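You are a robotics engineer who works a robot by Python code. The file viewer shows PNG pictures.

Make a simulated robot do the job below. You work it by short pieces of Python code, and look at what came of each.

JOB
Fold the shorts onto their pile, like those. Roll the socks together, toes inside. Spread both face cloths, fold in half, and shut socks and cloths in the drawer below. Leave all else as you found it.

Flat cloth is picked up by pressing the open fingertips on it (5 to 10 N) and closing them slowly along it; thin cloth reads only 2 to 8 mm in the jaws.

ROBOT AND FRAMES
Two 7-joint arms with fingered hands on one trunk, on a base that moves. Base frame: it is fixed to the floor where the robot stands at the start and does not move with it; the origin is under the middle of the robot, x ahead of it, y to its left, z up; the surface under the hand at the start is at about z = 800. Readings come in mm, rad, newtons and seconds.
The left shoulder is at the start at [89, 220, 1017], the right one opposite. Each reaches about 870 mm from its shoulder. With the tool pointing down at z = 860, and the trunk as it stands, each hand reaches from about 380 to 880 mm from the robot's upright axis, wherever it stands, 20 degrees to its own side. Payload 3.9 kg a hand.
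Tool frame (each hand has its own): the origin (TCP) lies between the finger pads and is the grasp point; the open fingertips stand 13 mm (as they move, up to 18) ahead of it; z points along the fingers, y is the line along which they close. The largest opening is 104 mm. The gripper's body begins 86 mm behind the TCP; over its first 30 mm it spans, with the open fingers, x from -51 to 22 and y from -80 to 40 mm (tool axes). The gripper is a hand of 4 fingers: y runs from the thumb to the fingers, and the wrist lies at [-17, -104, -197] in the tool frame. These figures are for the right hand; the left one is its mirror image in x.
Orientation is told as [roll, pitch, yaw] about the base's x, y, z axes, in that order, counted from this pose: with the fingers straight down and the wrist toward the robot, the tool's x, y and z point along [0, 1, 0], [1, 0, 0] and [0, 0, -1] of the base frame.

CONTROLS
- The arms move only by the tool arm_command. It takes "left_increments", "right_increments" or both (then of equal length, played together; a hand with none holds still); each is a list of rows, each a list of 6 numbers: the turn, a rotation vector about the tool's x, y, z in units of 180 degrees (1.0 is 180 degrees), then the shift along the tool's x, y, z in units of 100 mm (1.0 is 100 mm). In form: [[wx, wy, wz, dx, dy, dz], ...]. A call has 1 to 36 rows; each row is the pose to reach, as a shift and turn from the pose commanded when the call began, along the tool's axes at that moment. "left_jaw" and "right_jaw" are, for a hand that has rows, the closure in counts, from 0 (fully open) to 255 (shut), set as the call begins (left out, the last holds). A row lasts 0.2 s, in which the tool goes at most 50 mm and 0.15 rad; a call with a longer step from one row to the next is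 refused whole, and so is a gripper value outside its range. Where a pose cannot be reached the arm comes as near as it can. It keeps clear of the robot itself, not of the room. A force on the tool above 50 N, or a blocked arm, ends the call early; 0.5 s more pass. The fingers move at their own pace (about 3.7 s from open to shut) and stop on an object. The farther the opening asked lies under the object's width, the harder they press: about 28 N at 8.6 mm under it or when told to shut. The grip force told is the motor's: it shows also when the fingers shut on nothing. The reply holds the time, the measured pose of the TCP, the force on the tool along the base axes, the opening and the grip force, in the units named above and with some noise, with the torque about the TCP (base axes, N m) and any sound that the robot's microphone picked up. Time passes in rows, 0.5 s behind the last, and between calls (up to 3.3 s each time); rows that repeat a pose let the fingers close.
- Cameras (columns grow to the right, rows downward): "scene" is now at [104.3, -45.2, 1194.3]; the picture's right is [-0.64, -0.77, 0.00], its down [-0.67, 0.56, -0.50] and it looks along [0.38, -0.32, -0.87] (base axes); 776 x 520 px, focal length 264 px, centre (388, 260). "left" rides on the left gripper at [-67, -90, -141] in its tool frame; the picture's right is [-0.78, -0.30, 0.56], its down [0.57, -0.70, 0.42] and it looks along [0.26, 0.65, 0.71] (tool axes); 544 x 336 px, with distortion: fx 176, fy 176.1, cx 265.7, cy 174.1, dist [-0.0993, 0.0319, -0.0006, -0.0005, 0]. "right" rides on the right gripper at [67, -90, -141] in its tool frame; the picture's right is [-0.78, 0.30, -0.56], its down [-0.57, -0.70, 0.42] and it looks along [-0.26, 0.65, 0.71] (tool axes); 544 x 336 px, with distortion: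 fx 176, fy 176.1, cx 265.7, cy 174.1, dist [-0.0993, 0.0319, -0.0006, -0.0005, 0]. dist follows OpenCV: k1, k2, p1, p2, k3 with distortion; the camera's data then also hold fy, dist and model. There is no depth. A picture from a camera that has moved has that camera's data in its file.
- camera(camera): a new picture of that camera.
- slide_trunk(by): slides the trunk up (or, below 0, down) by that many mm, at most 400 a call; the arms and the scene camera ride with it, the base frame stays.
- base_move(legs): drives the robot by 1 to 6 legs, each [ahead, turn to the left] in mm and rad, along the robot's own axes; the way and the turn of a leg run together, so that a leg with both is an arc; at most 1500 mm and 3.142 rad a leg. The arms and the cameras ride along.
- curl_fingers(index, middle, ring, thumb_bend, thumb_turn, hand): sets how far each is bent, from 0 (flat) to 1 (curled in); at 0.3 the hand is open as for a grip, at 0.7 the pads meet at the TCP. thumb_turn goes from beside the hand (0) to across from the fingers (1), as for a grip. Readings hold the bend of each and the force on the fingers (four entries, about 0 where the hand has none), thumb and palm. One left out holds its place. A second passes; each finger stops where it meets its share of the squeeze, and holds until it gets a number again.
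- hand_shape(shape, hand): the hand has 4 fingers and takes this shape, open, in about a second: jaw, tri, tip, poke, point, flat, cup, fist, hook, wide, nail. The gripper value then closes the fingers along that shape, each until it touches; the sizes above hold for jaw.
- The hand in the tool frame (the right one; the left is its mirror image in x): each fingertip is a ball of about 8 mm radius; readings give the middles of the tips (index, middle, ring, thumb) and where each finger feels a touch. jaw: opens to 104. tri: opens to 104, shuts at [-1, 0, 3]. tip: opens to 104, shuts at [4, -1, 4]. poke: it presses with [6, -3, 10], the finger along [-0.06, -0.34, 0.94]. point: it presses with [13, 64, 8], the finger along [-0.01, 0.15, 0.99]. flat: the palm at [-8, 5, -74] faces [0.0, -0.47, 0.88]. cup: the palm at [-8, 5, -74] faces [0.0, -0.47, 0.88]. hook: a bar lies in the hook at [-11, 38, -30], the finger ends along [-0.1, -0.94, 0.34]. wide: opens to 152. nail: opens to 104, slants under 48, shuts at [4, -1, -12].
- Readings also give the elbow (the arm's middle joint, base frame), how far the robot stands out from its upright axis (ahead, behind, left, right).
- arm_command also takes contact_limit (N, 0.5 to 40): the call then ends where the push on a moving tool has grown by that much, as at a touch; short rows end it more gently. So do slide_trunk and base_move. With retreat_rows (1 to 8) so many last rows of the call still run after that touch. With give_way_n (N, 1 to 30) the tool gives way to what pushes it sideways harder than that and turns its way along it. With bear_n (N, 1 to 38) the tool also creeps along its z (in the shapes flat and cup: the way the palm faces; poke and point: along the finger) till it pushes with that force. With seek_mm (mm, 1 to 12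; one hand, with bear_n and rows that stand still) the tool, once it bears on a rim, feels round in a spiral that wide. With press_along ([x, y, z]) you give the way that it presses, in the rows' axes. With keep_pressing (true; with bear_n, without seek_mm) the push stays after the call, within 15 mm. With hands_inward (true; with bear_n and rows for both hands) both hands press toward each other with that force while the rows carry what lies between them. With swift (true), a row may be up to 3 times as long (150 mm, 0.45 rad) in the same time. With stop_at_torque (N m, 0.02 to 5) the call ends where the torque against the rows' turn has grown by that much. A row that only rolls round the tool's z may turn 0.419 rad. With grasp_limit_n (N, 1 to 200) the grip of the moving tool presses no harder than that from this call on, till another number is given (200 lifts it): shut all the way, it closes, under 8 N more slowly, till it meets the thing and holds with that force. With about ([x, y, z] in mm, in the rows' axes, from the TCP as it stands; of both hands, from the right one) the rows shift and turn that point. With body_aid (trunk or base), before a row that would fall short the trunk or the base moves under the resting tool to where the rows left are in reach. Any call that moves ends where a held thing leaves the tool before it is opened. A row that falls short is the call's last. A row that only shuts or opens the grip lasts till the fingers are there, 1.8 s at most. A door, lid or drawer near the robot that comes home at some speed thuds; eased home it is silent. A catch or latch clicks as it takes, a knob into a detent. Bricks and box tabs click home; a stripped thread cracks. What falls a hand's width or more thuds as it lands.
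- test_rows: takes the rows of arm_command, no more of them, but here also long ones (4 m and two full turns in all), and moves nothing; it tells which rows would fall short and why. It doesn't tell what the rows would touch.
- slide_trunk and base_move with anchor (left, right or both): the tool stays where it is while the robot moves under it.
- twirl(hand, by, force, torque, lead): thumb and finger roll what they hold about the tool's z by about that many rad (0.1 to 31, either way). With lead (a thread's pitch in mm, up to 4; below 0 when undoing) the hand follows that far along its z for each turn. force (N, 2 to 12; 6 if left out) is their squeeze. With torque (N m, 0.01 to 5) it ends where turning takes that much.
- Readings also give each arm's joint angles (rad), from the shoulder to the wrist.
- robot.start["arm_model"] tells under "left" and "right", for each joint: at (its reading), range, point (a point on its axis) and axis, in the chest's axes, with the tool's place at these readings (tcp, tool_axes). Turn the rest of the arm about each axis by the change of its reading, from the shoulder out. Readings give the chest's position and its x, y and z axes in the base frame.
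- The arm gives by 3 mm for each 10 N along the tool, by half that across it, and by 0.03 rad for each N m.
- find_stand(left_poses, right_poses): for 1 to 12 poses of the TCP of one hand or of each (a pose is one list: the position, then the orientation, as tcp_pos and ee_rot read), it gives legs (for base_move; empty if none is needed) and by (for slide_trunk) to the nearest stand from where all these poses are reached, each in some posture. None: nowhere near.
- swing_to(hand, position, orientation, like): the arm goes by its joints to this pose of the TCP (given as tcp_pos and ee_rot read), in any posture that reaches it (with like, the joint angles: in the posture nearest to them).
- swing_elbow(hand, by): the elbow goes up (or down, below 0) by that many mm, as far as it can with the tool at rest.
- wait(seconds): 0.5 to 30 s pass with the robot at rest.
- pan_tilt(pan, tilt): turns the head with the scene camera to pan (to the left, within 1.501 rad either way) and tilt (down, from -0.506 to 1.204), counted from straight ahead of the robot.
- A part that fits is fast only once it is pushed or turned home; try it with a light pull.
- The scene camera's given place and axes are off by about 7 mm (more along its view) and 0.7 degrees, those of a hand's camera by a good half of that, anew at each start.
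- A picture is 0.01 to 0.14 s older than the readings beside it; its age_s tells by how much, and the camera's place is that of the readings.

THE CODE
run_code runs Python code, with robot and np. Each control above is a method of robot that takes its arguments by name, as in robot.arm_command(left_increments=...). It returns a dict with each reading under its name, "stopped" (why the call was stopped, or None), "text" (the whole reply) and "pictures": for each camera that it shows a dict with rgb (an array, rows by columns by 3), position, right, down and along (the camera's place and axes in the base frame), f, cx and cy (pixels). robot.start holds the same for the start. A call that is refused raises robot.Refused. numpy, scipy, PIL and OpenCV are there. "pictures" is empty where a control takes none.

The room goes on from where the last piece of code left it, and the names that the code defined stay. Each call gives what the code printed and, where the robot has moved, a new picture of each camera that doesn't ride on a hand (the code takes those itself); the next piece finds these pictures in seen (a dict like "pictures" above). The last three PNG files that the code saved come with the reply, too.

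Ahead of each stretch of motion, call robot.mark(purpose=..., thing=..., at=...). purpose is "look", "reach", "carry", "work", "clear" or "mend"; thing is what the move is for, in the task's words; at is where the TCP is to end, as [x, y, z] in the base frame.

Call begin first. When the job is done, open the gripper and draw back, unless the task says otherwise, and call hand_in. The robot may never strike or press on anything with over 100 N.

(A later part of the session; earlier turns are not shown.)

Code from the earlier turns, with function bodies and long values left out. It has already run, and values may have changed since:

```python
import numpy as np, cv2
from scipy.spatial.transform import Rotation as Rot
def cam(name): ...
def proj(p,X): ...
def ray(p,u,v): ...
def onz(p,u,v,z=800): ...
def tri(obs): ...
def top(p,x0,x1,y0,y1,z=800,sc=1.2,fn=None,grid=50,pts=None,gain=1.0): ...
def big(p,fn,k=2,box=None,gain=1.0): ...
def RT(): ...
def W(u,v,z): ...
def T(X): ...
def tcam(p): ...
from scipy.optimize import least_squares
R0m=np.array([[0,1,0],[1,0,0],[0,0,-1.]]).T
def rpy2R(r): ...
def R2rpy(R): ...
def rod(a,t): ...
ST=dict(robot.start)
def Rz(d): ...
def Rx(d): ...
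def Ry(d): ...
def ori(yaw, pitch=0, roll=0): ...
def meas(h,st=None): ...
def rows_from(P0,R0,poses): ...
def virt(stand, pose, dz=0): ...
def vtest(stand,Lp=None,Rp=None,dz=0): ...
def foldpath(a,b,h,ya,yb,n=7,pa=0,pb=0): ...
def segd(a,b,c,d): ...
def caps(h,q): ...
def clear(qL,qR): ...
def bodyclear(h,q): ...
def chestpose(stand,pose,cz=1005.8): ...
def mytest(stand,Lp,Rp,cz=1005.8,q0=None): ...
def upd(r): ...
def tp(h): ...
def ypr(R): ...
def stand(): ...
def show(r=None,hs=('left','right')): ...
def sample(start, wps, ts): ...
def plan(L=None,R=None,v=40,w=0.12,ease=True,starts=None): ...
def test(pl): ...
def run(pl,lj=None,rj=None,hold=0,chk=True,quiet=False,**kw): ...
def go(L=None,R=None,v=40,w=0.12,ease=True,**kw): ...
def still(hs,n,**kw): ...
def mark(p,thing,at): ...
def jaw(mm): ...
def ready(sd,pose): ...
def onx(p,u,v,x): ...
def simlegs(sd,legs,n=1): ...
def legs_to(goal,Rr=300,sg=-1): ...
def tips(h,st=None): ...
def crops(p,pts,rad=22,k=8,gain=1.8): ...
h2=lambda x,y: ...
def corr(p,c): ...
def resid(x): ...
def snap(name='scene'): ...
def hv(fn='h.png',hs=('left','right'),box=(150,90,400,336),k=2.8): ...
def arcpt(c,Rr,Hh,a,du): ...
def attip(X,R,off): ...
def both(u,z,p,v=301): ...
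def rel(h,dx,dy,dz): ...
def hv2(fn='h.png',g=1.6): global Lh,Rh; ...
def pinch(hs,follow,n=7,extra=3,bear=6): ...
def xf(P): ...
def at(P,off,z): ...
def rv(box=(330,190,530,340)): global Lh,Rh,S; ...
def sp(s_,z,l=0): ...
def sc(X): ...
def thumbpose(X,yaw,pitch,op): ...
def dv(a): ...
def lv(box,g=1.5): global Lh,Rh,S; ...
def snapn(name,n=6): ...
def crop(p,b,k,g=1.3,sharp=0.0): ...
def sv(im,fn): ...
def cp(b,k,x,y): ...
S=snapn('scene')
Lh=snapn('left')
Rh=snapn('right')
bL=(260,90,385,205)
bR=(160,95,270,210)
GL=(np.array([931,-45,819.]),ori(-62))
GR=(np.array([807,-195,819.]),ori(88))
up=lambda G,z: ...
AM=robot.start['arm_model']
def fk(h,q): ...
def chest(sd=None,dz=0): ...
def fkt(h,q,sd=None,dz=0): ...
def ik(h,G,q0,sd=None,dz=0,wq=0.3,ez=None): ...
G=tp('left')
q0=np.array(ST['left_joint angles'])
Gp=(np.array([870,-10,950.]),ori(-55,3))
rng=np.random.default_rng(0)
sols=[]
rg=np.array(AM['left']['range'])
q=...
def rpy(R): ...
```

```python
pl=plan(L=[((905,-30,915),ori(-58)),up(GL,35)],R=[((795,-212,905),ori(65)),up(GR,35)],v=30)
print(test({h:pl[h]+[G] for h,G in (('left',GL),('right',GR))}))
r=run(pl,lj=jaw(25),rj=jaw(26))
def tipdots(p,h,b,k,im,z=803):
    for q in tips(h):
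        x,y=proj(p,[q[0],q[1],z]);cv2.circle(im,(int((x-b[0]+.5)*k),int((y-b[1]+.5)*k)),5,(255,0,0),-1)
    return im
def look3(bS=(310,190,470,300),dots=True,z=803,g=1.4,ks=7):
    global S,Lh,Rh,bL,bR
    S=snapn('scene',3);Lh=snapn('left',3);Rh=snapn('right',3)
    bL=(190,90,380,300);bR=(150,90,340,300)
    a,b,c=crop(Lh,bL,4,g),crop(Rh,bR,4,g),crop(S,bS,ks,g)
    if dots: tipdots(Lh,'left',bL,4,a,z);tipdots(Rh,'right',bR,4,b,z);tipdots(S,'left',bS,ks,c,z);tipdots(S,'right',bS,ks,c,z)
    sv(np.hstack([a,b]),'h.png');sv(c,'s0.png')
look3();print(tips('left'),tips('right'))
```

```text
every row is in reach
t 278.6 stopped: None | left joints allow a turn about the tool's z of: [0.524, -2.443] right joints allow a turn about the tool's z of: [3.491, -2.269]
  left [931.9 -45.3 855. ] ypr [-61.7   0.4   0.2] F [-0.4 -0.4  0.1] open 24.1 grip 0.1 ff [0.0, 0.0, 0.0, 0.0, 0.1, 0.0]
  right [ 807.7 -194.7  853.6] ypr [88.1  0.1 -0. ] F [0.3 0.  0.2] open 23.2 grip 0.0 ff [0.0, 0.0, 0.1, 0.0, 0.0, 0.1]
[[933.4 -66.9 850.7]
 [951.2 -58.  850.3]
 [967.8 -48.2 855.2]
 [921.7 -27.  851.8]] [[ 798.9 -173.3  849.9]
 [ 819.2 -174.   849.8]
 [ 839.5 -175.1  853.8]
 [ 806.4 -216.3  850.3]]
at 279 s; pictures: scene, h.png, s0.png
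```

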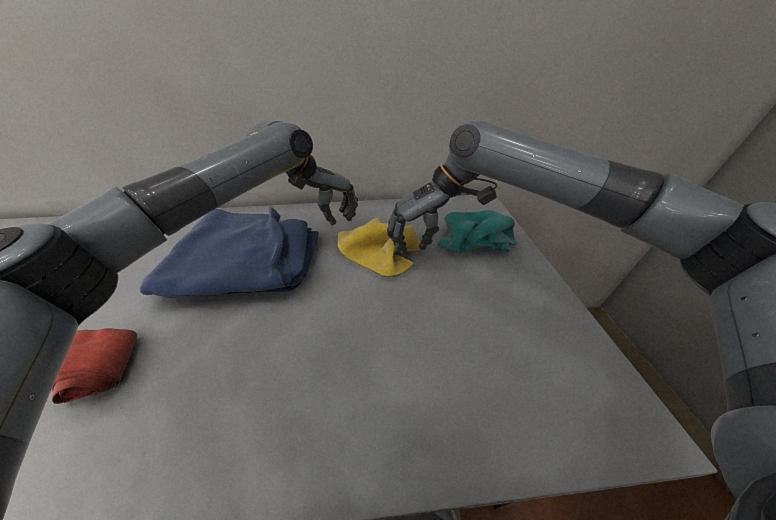

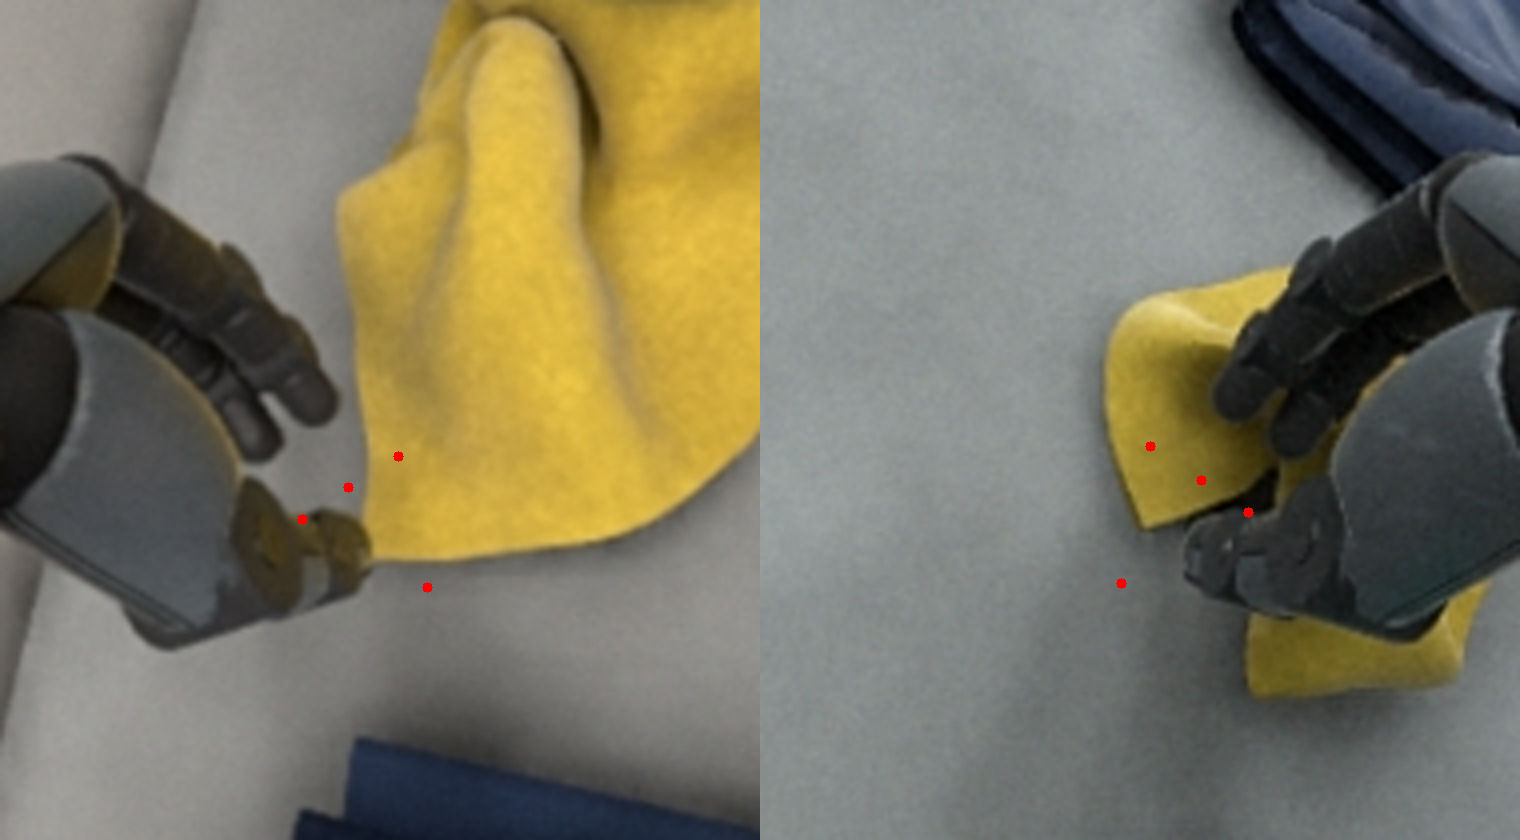

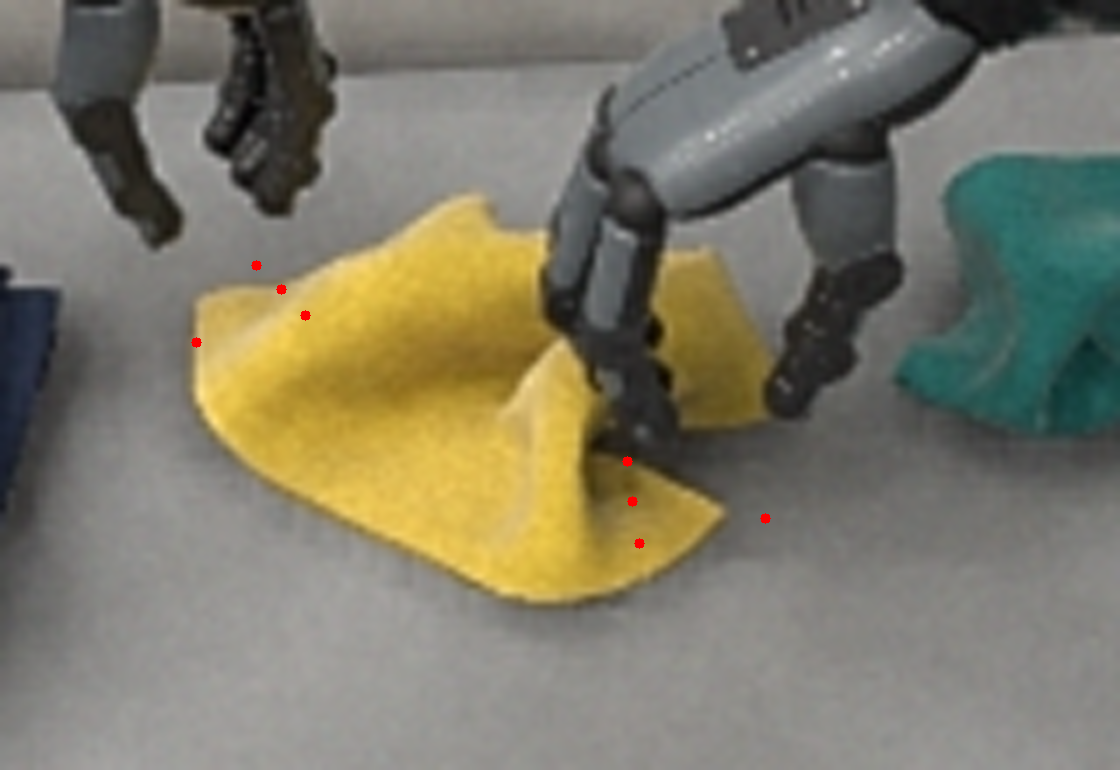

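```python
for z in (803,808):
    print(z,[onz(Lh,*cp(bL,4,x,y),z).round(1).tolist() for x,y in [(368,560),(480,555),(600,540),(370,460),(358,350)]], onz(Rh,*cp(bR,4,1146-760,528),z).round(1),onz(S,*cp((310,190),7,197,298),z),onz(S,*cp((310,190),7,725,513),z))
print(tri([(Lh,*cp(bL,4,368,560)),(S,*cp((310,190),7,197,298))]),tri([(Rh,*cp(bR,4,1146-760,528)),(S,*cp((310,190),7,725,513))]))
```

```text
803 [[941.6, -34.7, 803.0], [905.9, -35.9, 803.0], [873.3, -39.2, 803.0], [943.6, -66.5, 803.0], [951.8, -107.6, 803.0]] [ 807.5 -198.1  803. ] [948.7 -26.4 803. ] [ 810.1 -203.7  803. ]
808 [[938.7, -33.8, 808.0], [904.0, -34.9, 808.0], [872.2, -38.1, 808.0], [940.7, -64.7, 808.0], [948.7, -104.7, 808.0]] [ 805.5 -200.4  808. ] [941.8 -27.3 808. ] [ 804.9 -202.4  808. ]
(array([932.9, -30.3, 815.8]), [2.1603522248969282, 2.1603522248969256]) (array([ 804.3, -201.7,  809.5]), [0.7786062246991371, 0.7786062246990577])
at 279 s; pictures: none, as the robot has not moved
```

```python
GL=(np.array([926.5,-54,819.]),ori(-74));GR=(np.array([806,-193,819.]),ori(88))
mark('reach','yellow face cloth',GL[0])
r=go(L=[up(GL,16),GL],R=[up(GR,16),GR],v=12)
B2=('left','right')
r=still(B2,3,bear_n=6)
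r=pinch(B2,{'left':-6,'right':-11},n=6,extra=3,bear=6)
look3(dots=False)
```

```text
t 280.1 stopped: None | left joints allow a turn about the tool's z of: [0.349, -2.618] right joints allow a turn about the tool's z of: [3.316, -2.443]
  left [925.9 -53.  819.4] ypr [-74.1  -0.2  -0.4] F [-0.5 -0.3  0.3] open 24.1 grip 0.1 ff [0.1, 0.0, 0.0, 0.0, 0.0, 0.1]
  right [ 805.8 -193.5  819.6] ypr [88.1  0.2 -0.1] F [ 0.  -0.1  1.8] open 23.2 grip 0.1 ff [0.0, 0.1, 0.1, 0.0, 0.0, 0.1]
t 281.0 stopped: None | left joints allow a turn about the tool's z of: [0.349, -2.618] right joints allow a turn about the tool's z of: [3.316, -2.443]
  left [925.9 -53.6 815.5] ypr [-74.1  -0.   -0.3] F [-0.3 -0.3  4.1] open 24.4 grip 0.0 ff [0.0, 0.1, 0.0, 0.1, 0.0, 0.0]
  right [ 805.7 -193.6  816.7] ypr [88.   0.2 -0.2] F [ 0.5 -0.1  2.8] open 24.4 grip 0.0 ff [0.1, 0.0, 0.1, 0.0, 0.0, 0.0]
t 283.1 stopped: None | left joints allow a turn about the tool's z of: [0.349, -2.618] right joints allow a turn about the tool's z of: [3.316, -2.443]
  left [924.3 -47.3 814.9] ypr [-74.   -0.1  -0.2] F [-0.  -0.8  4.5] open 0.0 grip 27.5 ff [0.0, 0.1, 0.0, 0.0, 0.1, 0.0]
  right [ 804.4 -204.5  814.8] ypr [88.1  0.2 -0.2] F [-0.2  1.3  5.4] open 0.0 grip 28.3 ff [0.0, 0.1, 0.0, 0.0, 0.0, 0.1]
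at 283 s; pictures: scene, h.png, s0.png
```

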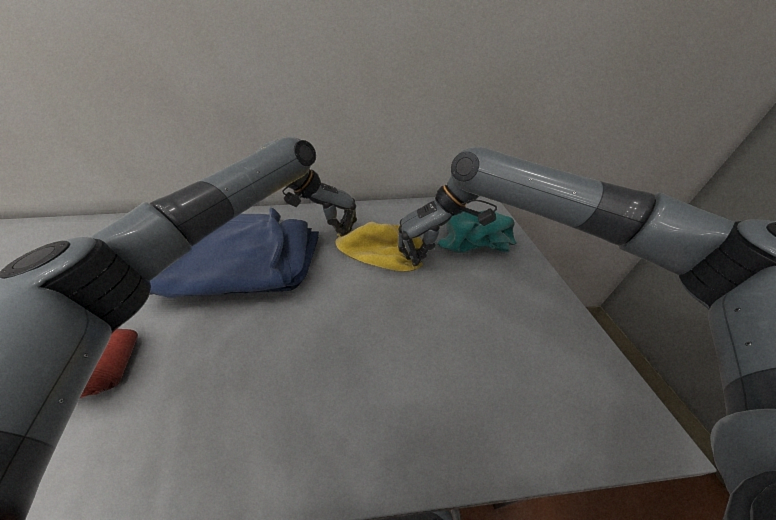

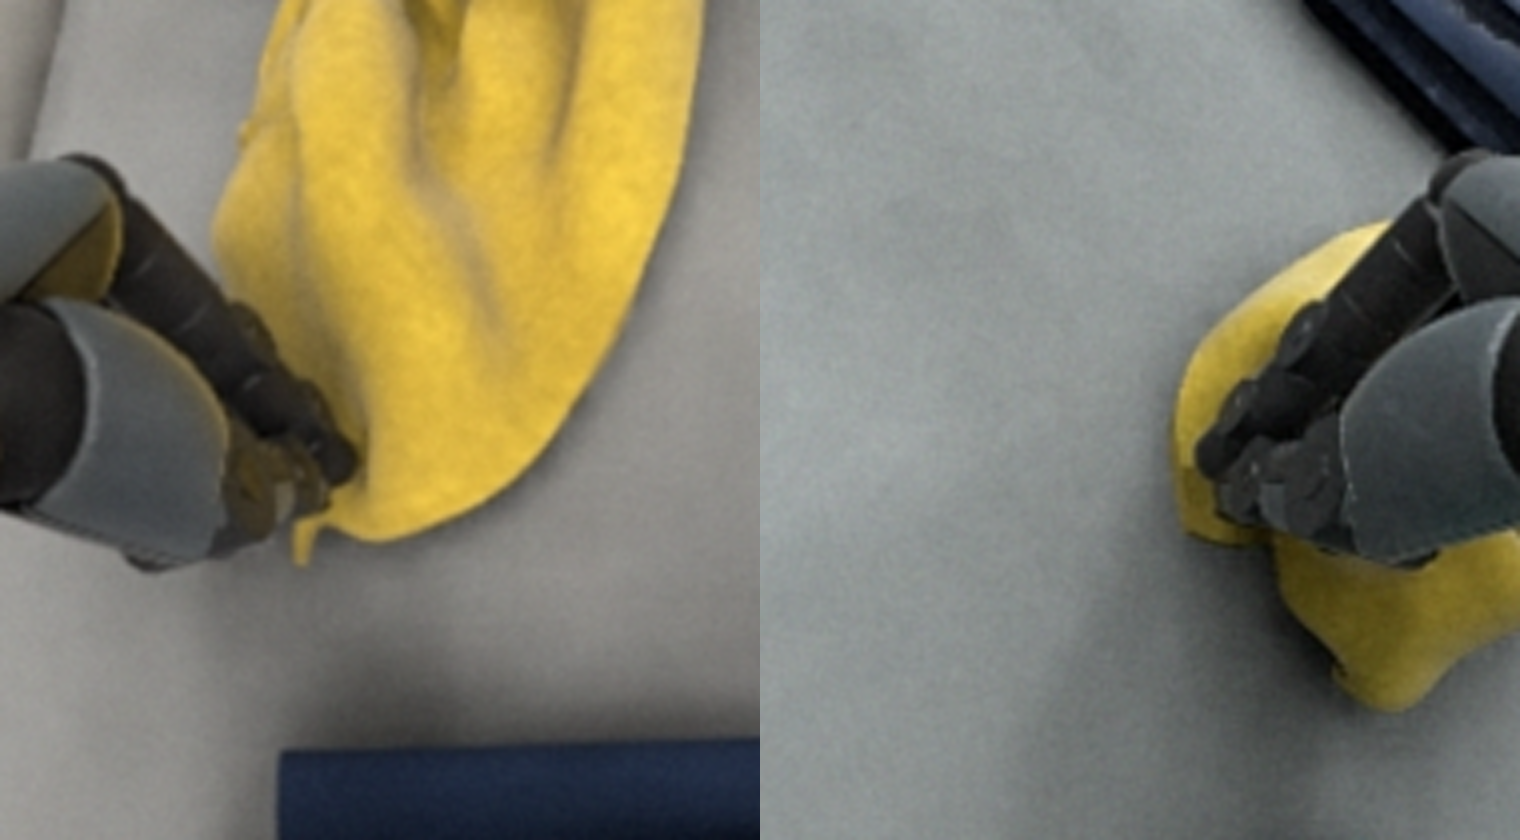

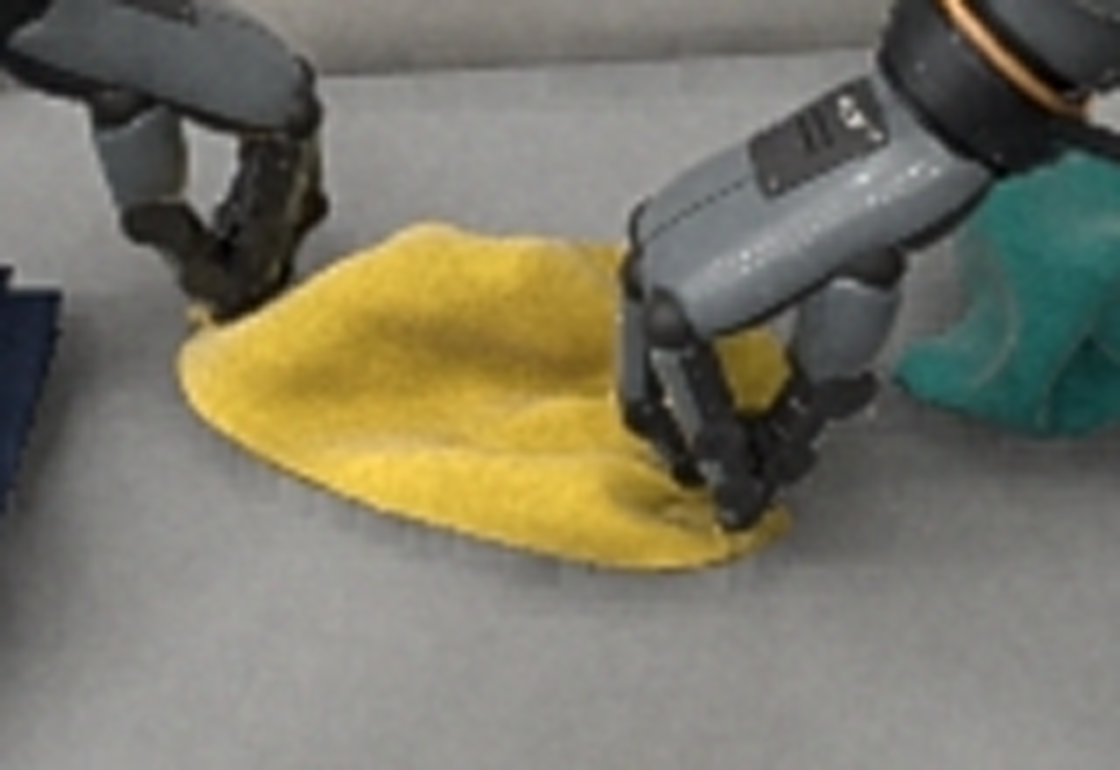

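```python
mark('work','spread the yellow face cloth',(915,-42,865))
r=go(L=[((915,-42,865),ori(-66))],R=[((800,-208,865),ori(85))],v=14)
look3(dots=False)
```

```text
t 284.8 stopped: None | left joints allow a turn about the tool's z of: [0.524, -2.618] right joints allow a turn about the tool's z of: [3.84, -2.443]
  left [915.6 -42.  861.5] ypr [-66.4  -0.3  -0.1] F [-0.5 -0.1 -0.1] open 0.0 grip 2.7 ff [0.1, 0.1, 0.1, 0.0, 0.1, 0.0]
  right [ 800.8 -208.   862.5] ypr [84.8 -0.3  0.2] F [0.1 0.3 0.4] open 0.0 grip 3.3 ff [0.1, 0.0, 0.1, 0.0, 0.0, 0.1]
at 285 s; pictures: scene, h.png, s0.png
```

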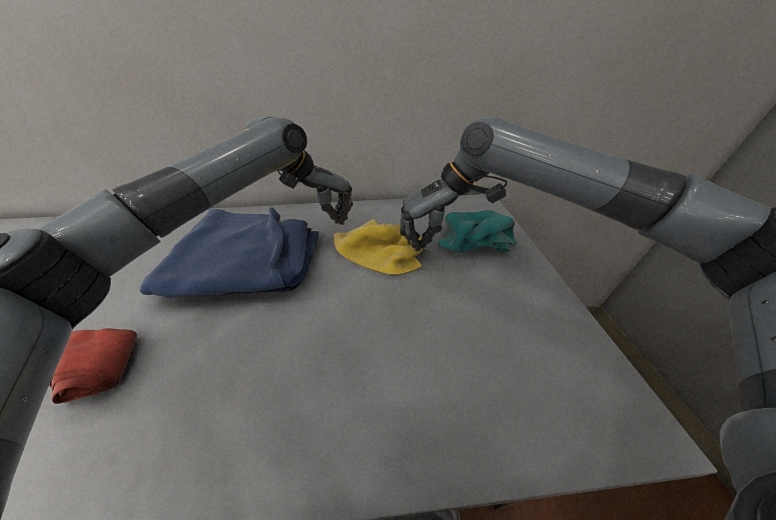

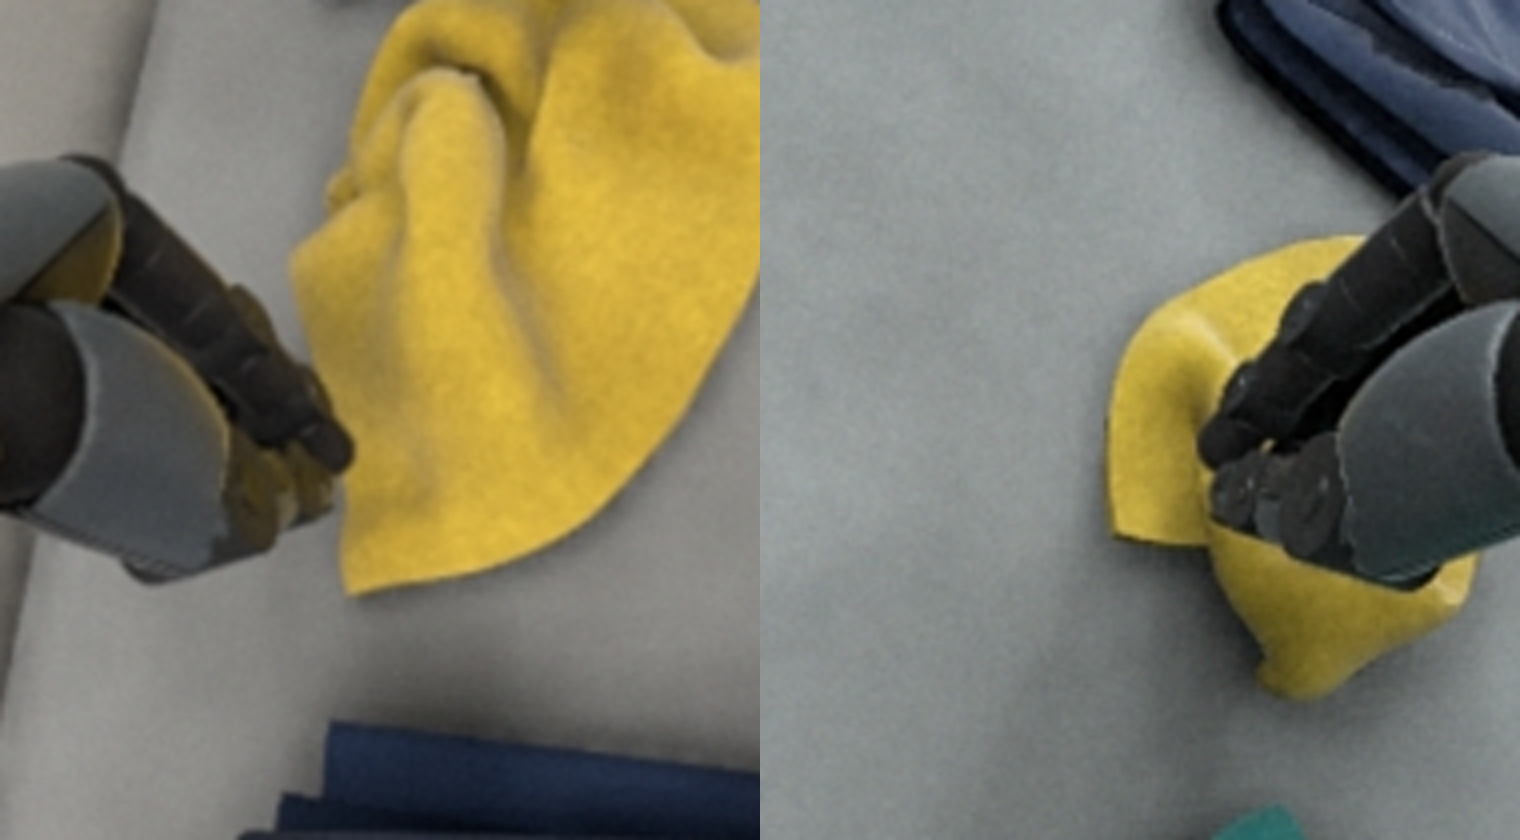

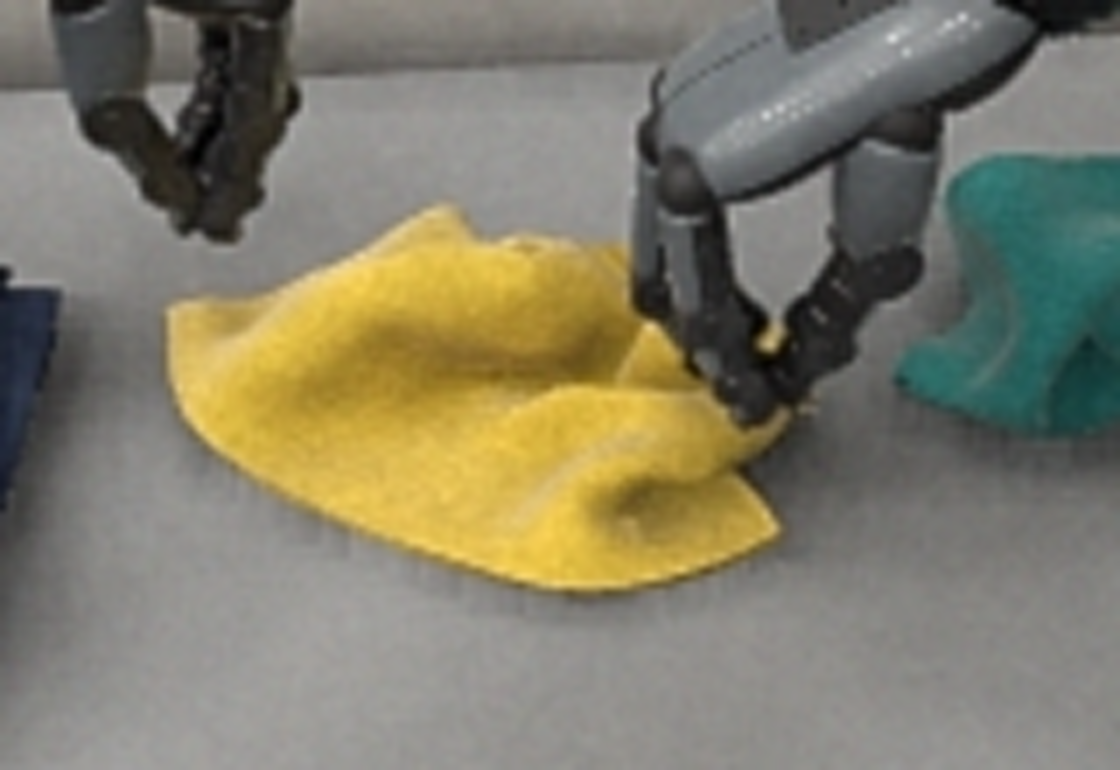

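```python
ims=[top(p,740,1040,-290,10,z=807,sc=1.7,gain=1.4) for p in (Lh,S,Rh)];sv(np.hstack(ims),'t.png')
sv(np.hstack([crop(Lh,(230,20,440,270),3.4,1.4),crop(Rh,(150,90,360,336),3.4*250/246,1.4)[:850]]),'h.png')
print(tips('left'),tips('right'))
```

```text
[[911.3 -48.4 857.5]
 [926.8 -41.6 857.3]
 [944.9 -33.4 860.5]
 [916.6 -39.4 860.9]] [[ 794.7 -201.8  858.9]
 [ 812.6 -204.9  858.5]
 [ 830.7 -206.7  860.8]
 [ 800.8 -213.3  860.5]]
at 285 s; pictures: t.png, h.png
```

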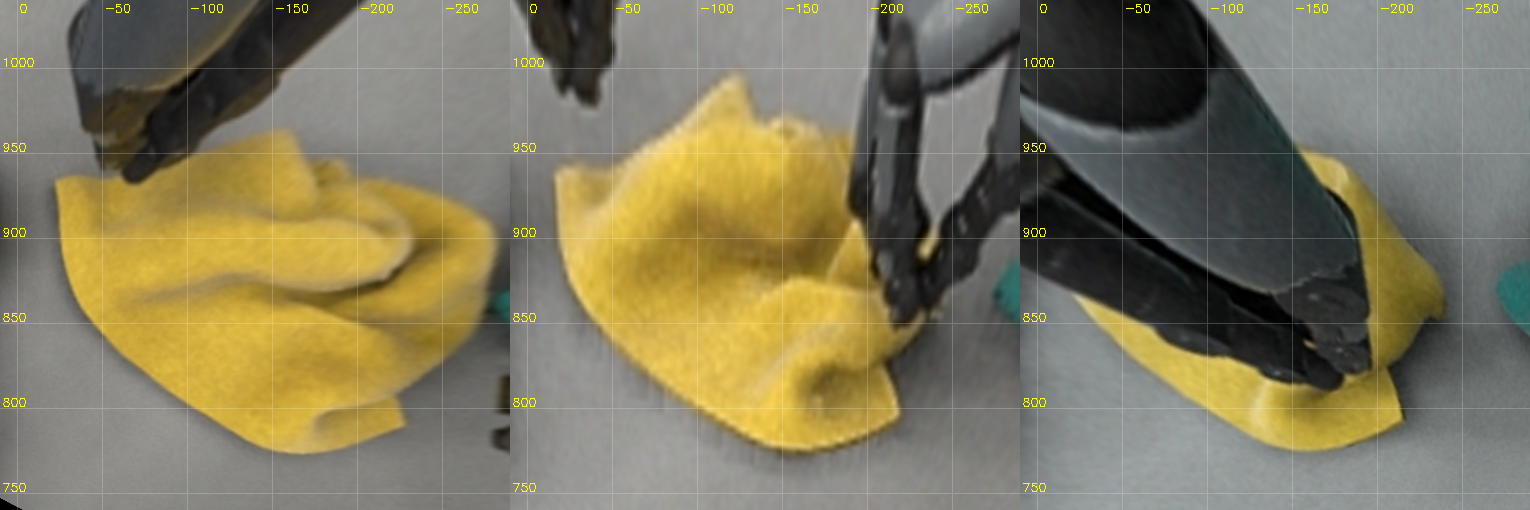

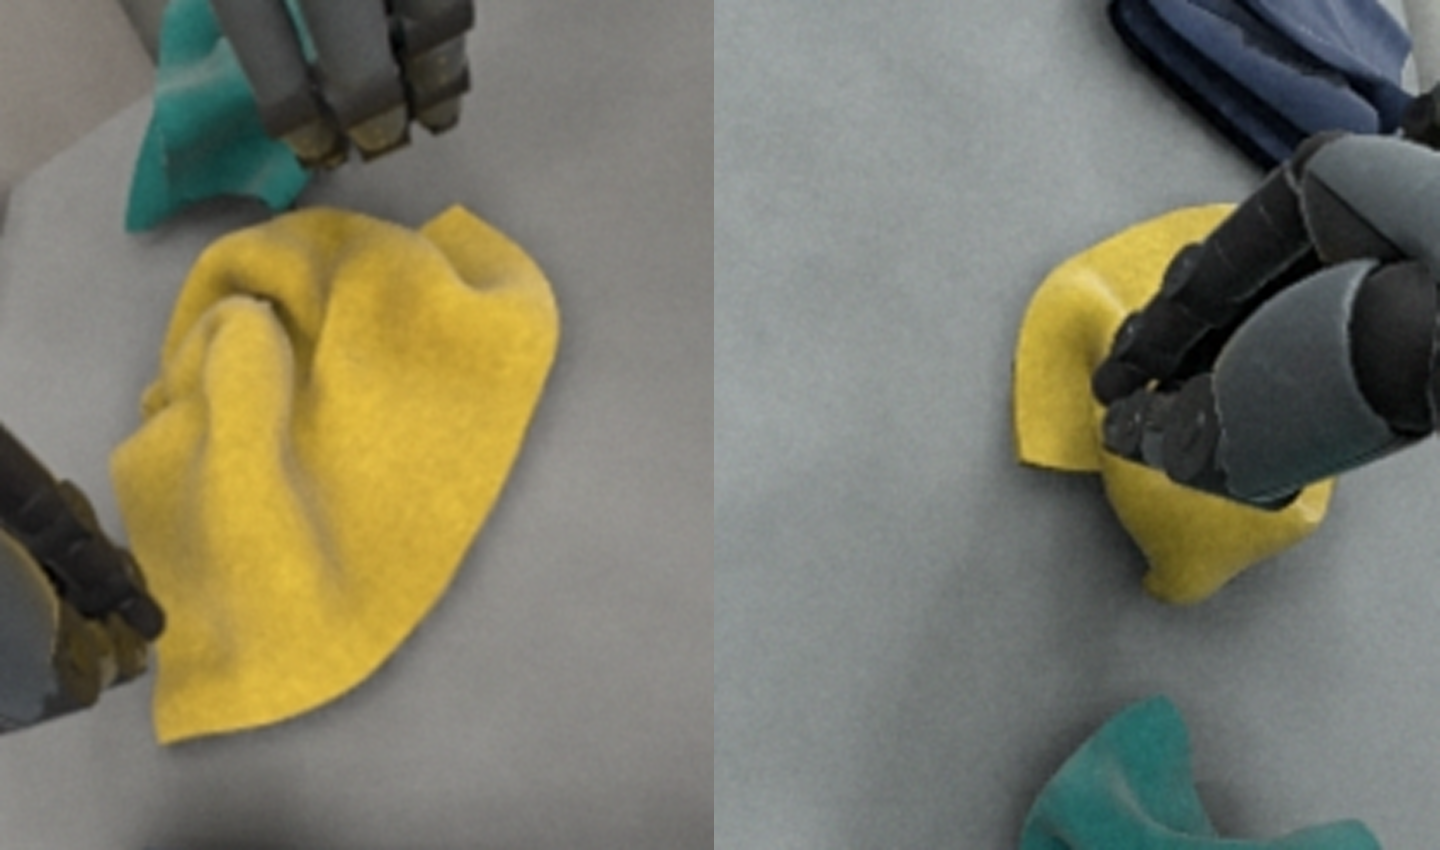

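```python
GL=(np.array([914.5,-63.5,820.]),ori(-75,3));GR=(np.array([795,-173.5,820.]),ori(88,3))
mark('mend','yellow face cloth',GL[0])
r=go(L=[((915,-60,858),GL[1]),GL],R=[((796,-178,860),GR[1]),GR],v=9,lj=jaw(41),rj=jaw(41))
r=still(B2,4,bear_n=8)
look3(dots=False);print(tips('left'),tips('right'))
```

```text
t 287.4 stopped: None | left joints allow a turn about the tool's z of: [0.524, -2.793] right joints allow a turn about the tool's z of: [3.316, -2.443]
  left [914.7 -63.8 822.2] ypr [-74.8   3.6   0.4] F [-0.6  0.1  5. ] open 42.6 grip 0.0 ff [0.0, 0.1, 0.0, 0.0, 0.0, 0.1]
  right [ 794.8 -173.1  819.7] ypr [88.1  2.8 -0.3] F [-0.   0.1  0.5] open 40.3 grip 0.1 ff [0.0, 0.0, 0.0, 0.1, 0.1, 0.1]
t 288.6 stopped: None | left joints allow a turn about the tool's z of: [0.524, -2.793] right joints allow a turn about the tool's z of: [3.316, -2.443]
  left [914.5 -63.7 821.1] ypr [-74.8   3.7   0.4] F [0.3 0.7 6.9] open 40.3 grip 0.0 ff [0.0, 0.0, 0.0, 0.0, 0.0, 0.0]
  right [ 795.  -172.8  813.6] ypr [88.1  2.9 -0.4] F [-0.3 -1.3  7. ] open 41.2 grip 0.2 ff [0.0, 0.1, 0.0, 0.0, 0.0, 0.0]
[[913.4 -93.7 818.4]
 [932.4 -88.3 818.8]
 [953.5 -82.2 822.6]
 [907.8 -35.8 817. ]] [[ 786.8 -144.2  810.3]
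 [ 806.9 -145.3  811.2]
 [ 828.2 -144.9  815.8]
 [ 794.8 -203.5  809.8]]
at 289 s; pictures: scene, h.png, s0.png
```

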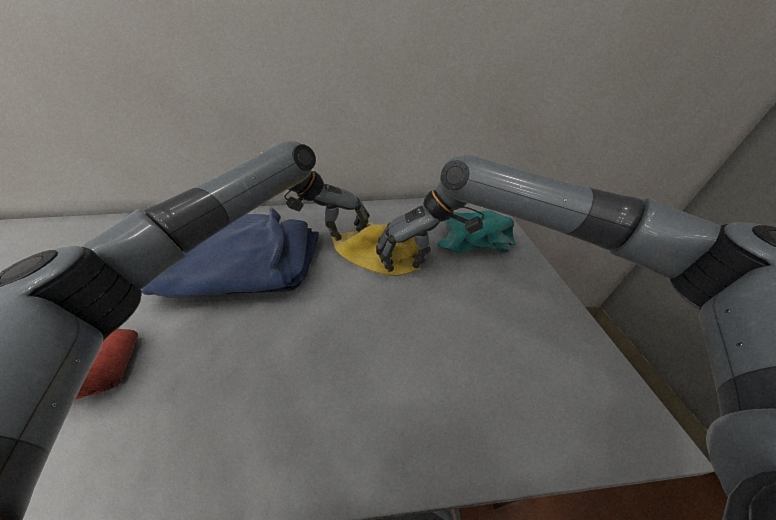

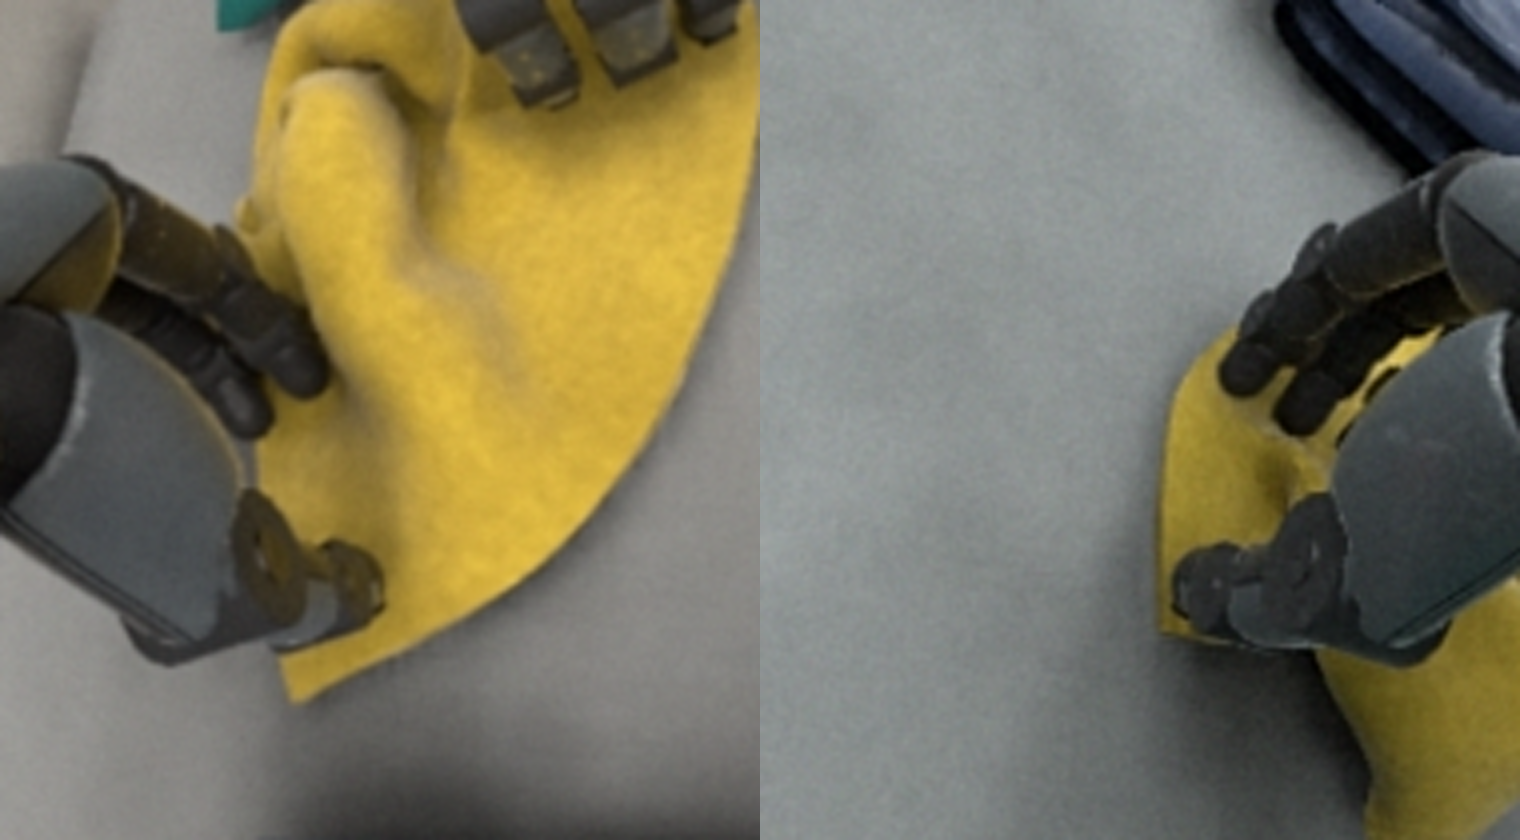

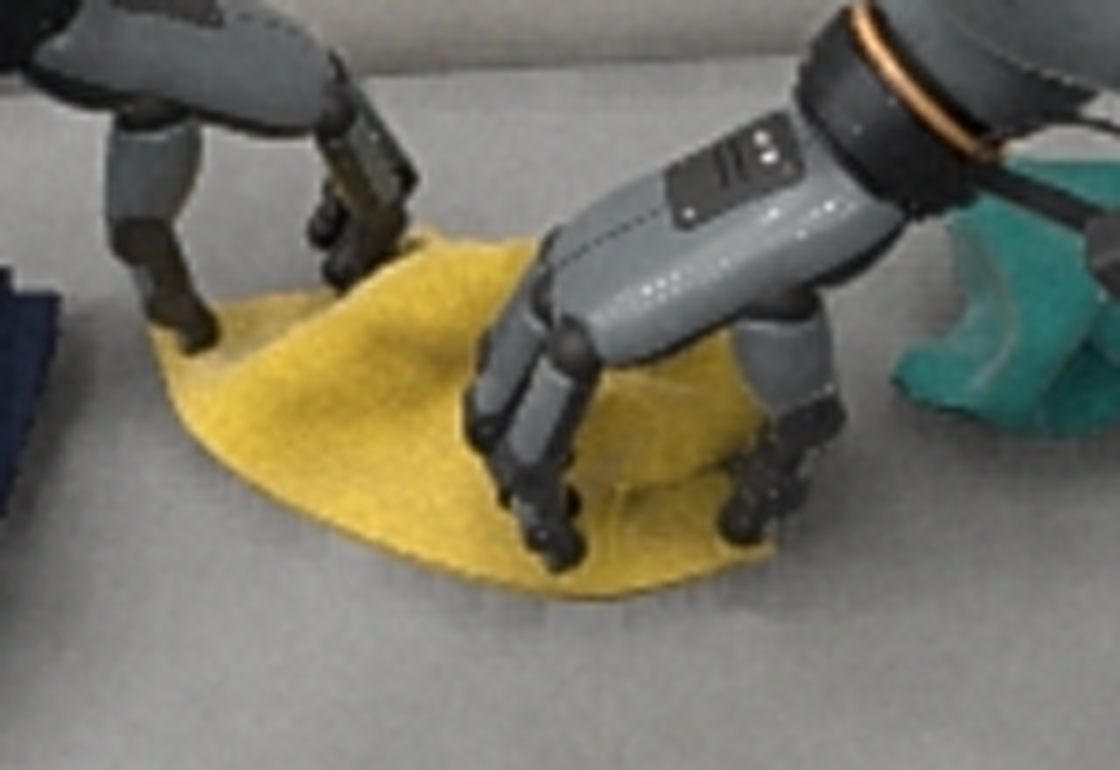

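```python
print([onz(Lh,*cp(bL,4,x,y),808).round(0).tolist() for x,y in [(297,703),(400,652),(500,592),(600,505),(680,385),(258,470)]])
GL=(np.array([896,-52,820.]),ori(-22,3))
mark('mend','yellow face cloth',GL[0])
r=go(L=[((913,-60,843),ori(-68,3)),((898,-52,845),ori(-28,3)),GL],v=12,w=0.13)
r=still(B2,3,bear_n=8)
look3(dots=False);print(tips('left'),tips('right'))
```

```text
[[928.0, -14.0, 808.0], [900.0, -21.0, 808.0], [875.0, -29.0, 808.0], [850.0, -41.0, 808.0], [828.0, -61.0, 808.0], [939.0, -78.0, 808.0]]
t 291.2 stopped: None | left joints allow a turn about the tool's z of: [1.571, -2.094]
  left [894.6 -52.3 817.6] ypr [-21.9   2.3   0.3] F [ 0.5 -0.1  2.3] open 42.3 grip 0.0 ff [0.1, 0.0, 0.0, 0.0, 0.1, 0.1]
t 292.3 stopped: None | left joints allow a turn about the tool's z of: [1.571, -2.094] right joints allow a turn about the tool's z of: [2.618, -2.443]
  left [895.1 -53.  817.2] ypr [-22.    2.3   0.3] F [0.3 0.2 7.4] open 39.1 grip 0.1 ff [0.0, 0.0, 0.1, 0.0, 0.1, 0.1]
  right [ 794.6 -173.   813.4] ypr [88.1  2.9 -0.4] F [-0.  -1.2  8.2] open 41.5 grip 0.1 ff [0.0, 0.1, 0.0, 0.1, 0.0, 0.0]
[[918.2 -72.  813.8]
 [925.5 -53.6 814.2]
 [933.5 -33.1 818. ]
 [868.7 -42.9 812.7]] [[ 786.4 -144.4  810.1]
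 [ 806.6 -145.5  811. ]
 [ 827.9 -145.2  815.6]
 [ 794.2 -202.   808.6]]
at 292 s; pictures: scene, h.png, s0.png
```

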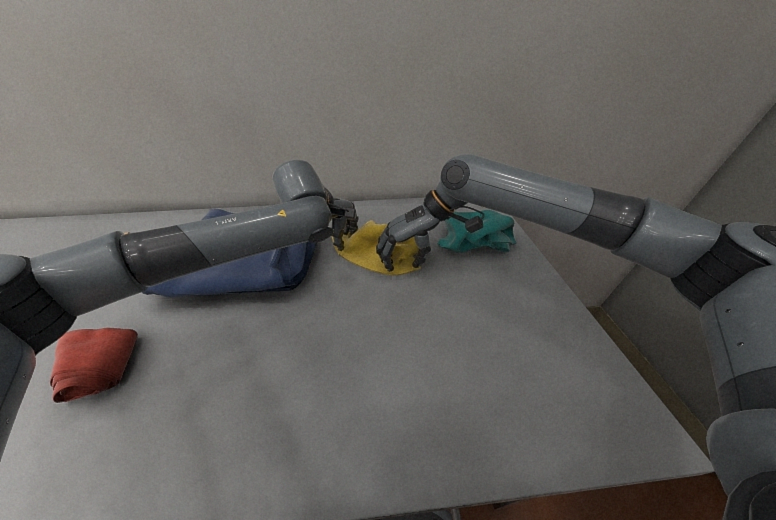

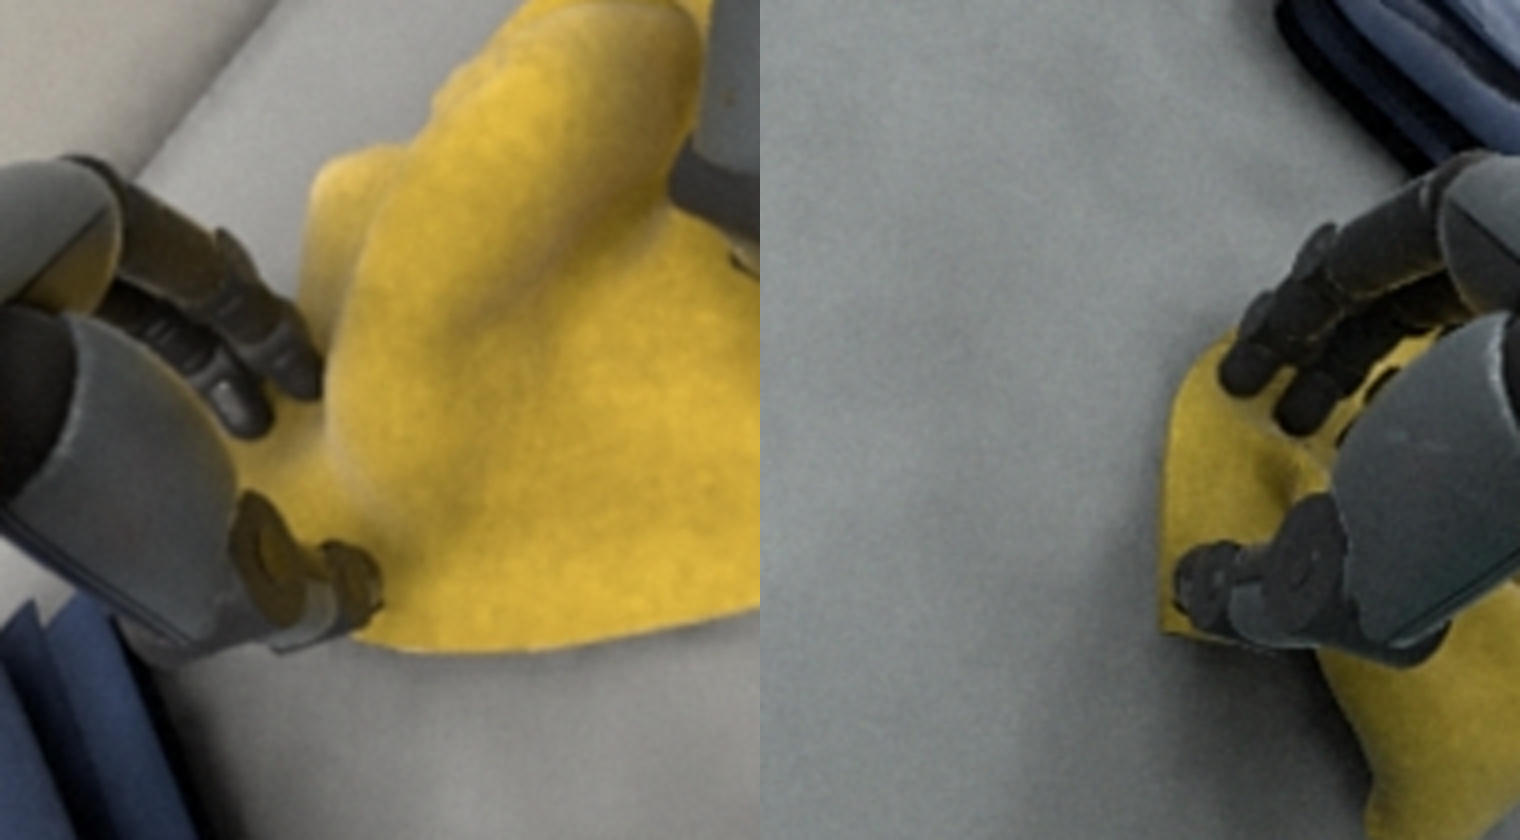

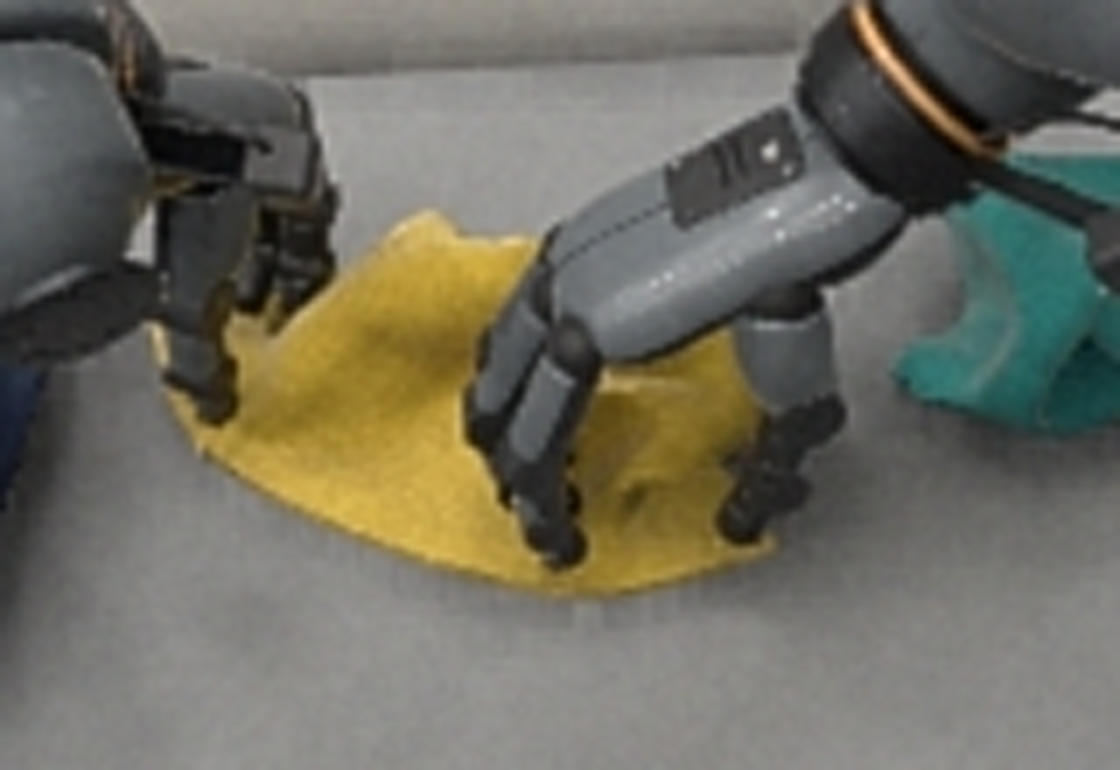

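```python
r=pinch(B2,0,n=6,extra=4,bear=8)
mark('work','spread the yellow face cloth',(885,-38,868))
r=go(L=[((885,-38,868),ori(-16,3))],R=[((795,-188,868),ori(88,3))],v=14)
look3(dots=False)
```

```text
t 296.2 stopped: None | left joints allow a turn about the tool's z of: [1.571, -2.094] right joints allow a turn about the tool's z of: [2.618, -2.443]
  left [894.9 -53.2 817.1] ypr [-22.    2.7   0.2] F [-1.  -0.5  8.1] open 0.0 grip 27.6 ff [0.0, 0.0, 0.0, 0.0, 0.0, 0.1]
  right [ 794.6 -171.9  813.4] ypr [88.1  3.4 -0.4] F [-0.2  1.2  7.5] open 0.0 grip 28.7 ff [0.1, 0.0, 0.0, 0.0, 0.0, 0.0]
t 297.9 stopped: None | left joints allow a turn about the tool's z of: [1.92, -2.269] right joints allow a turn about the tool's z of: [2.967, -2.443]
  left [885.2 -39.3 862.1] ypr [-16.1   2.6   0. ] F [-2.  -3.5 -0.2] open 0.0 grip 28.3 ff [0.0, 0.1, 0.1, 0.1, 0.1, 0.0]
  right [ 796.3 -187.3  862.8] ypr [88.2  2.7  0.2] F [1.3 4.  0.1] open 0.0 grip 27.8 ff [0.1, 0.0, 0.1, 0.0, 0.1, 0.0]
at 298 s; pictures: scene, h.png, s0.png
```

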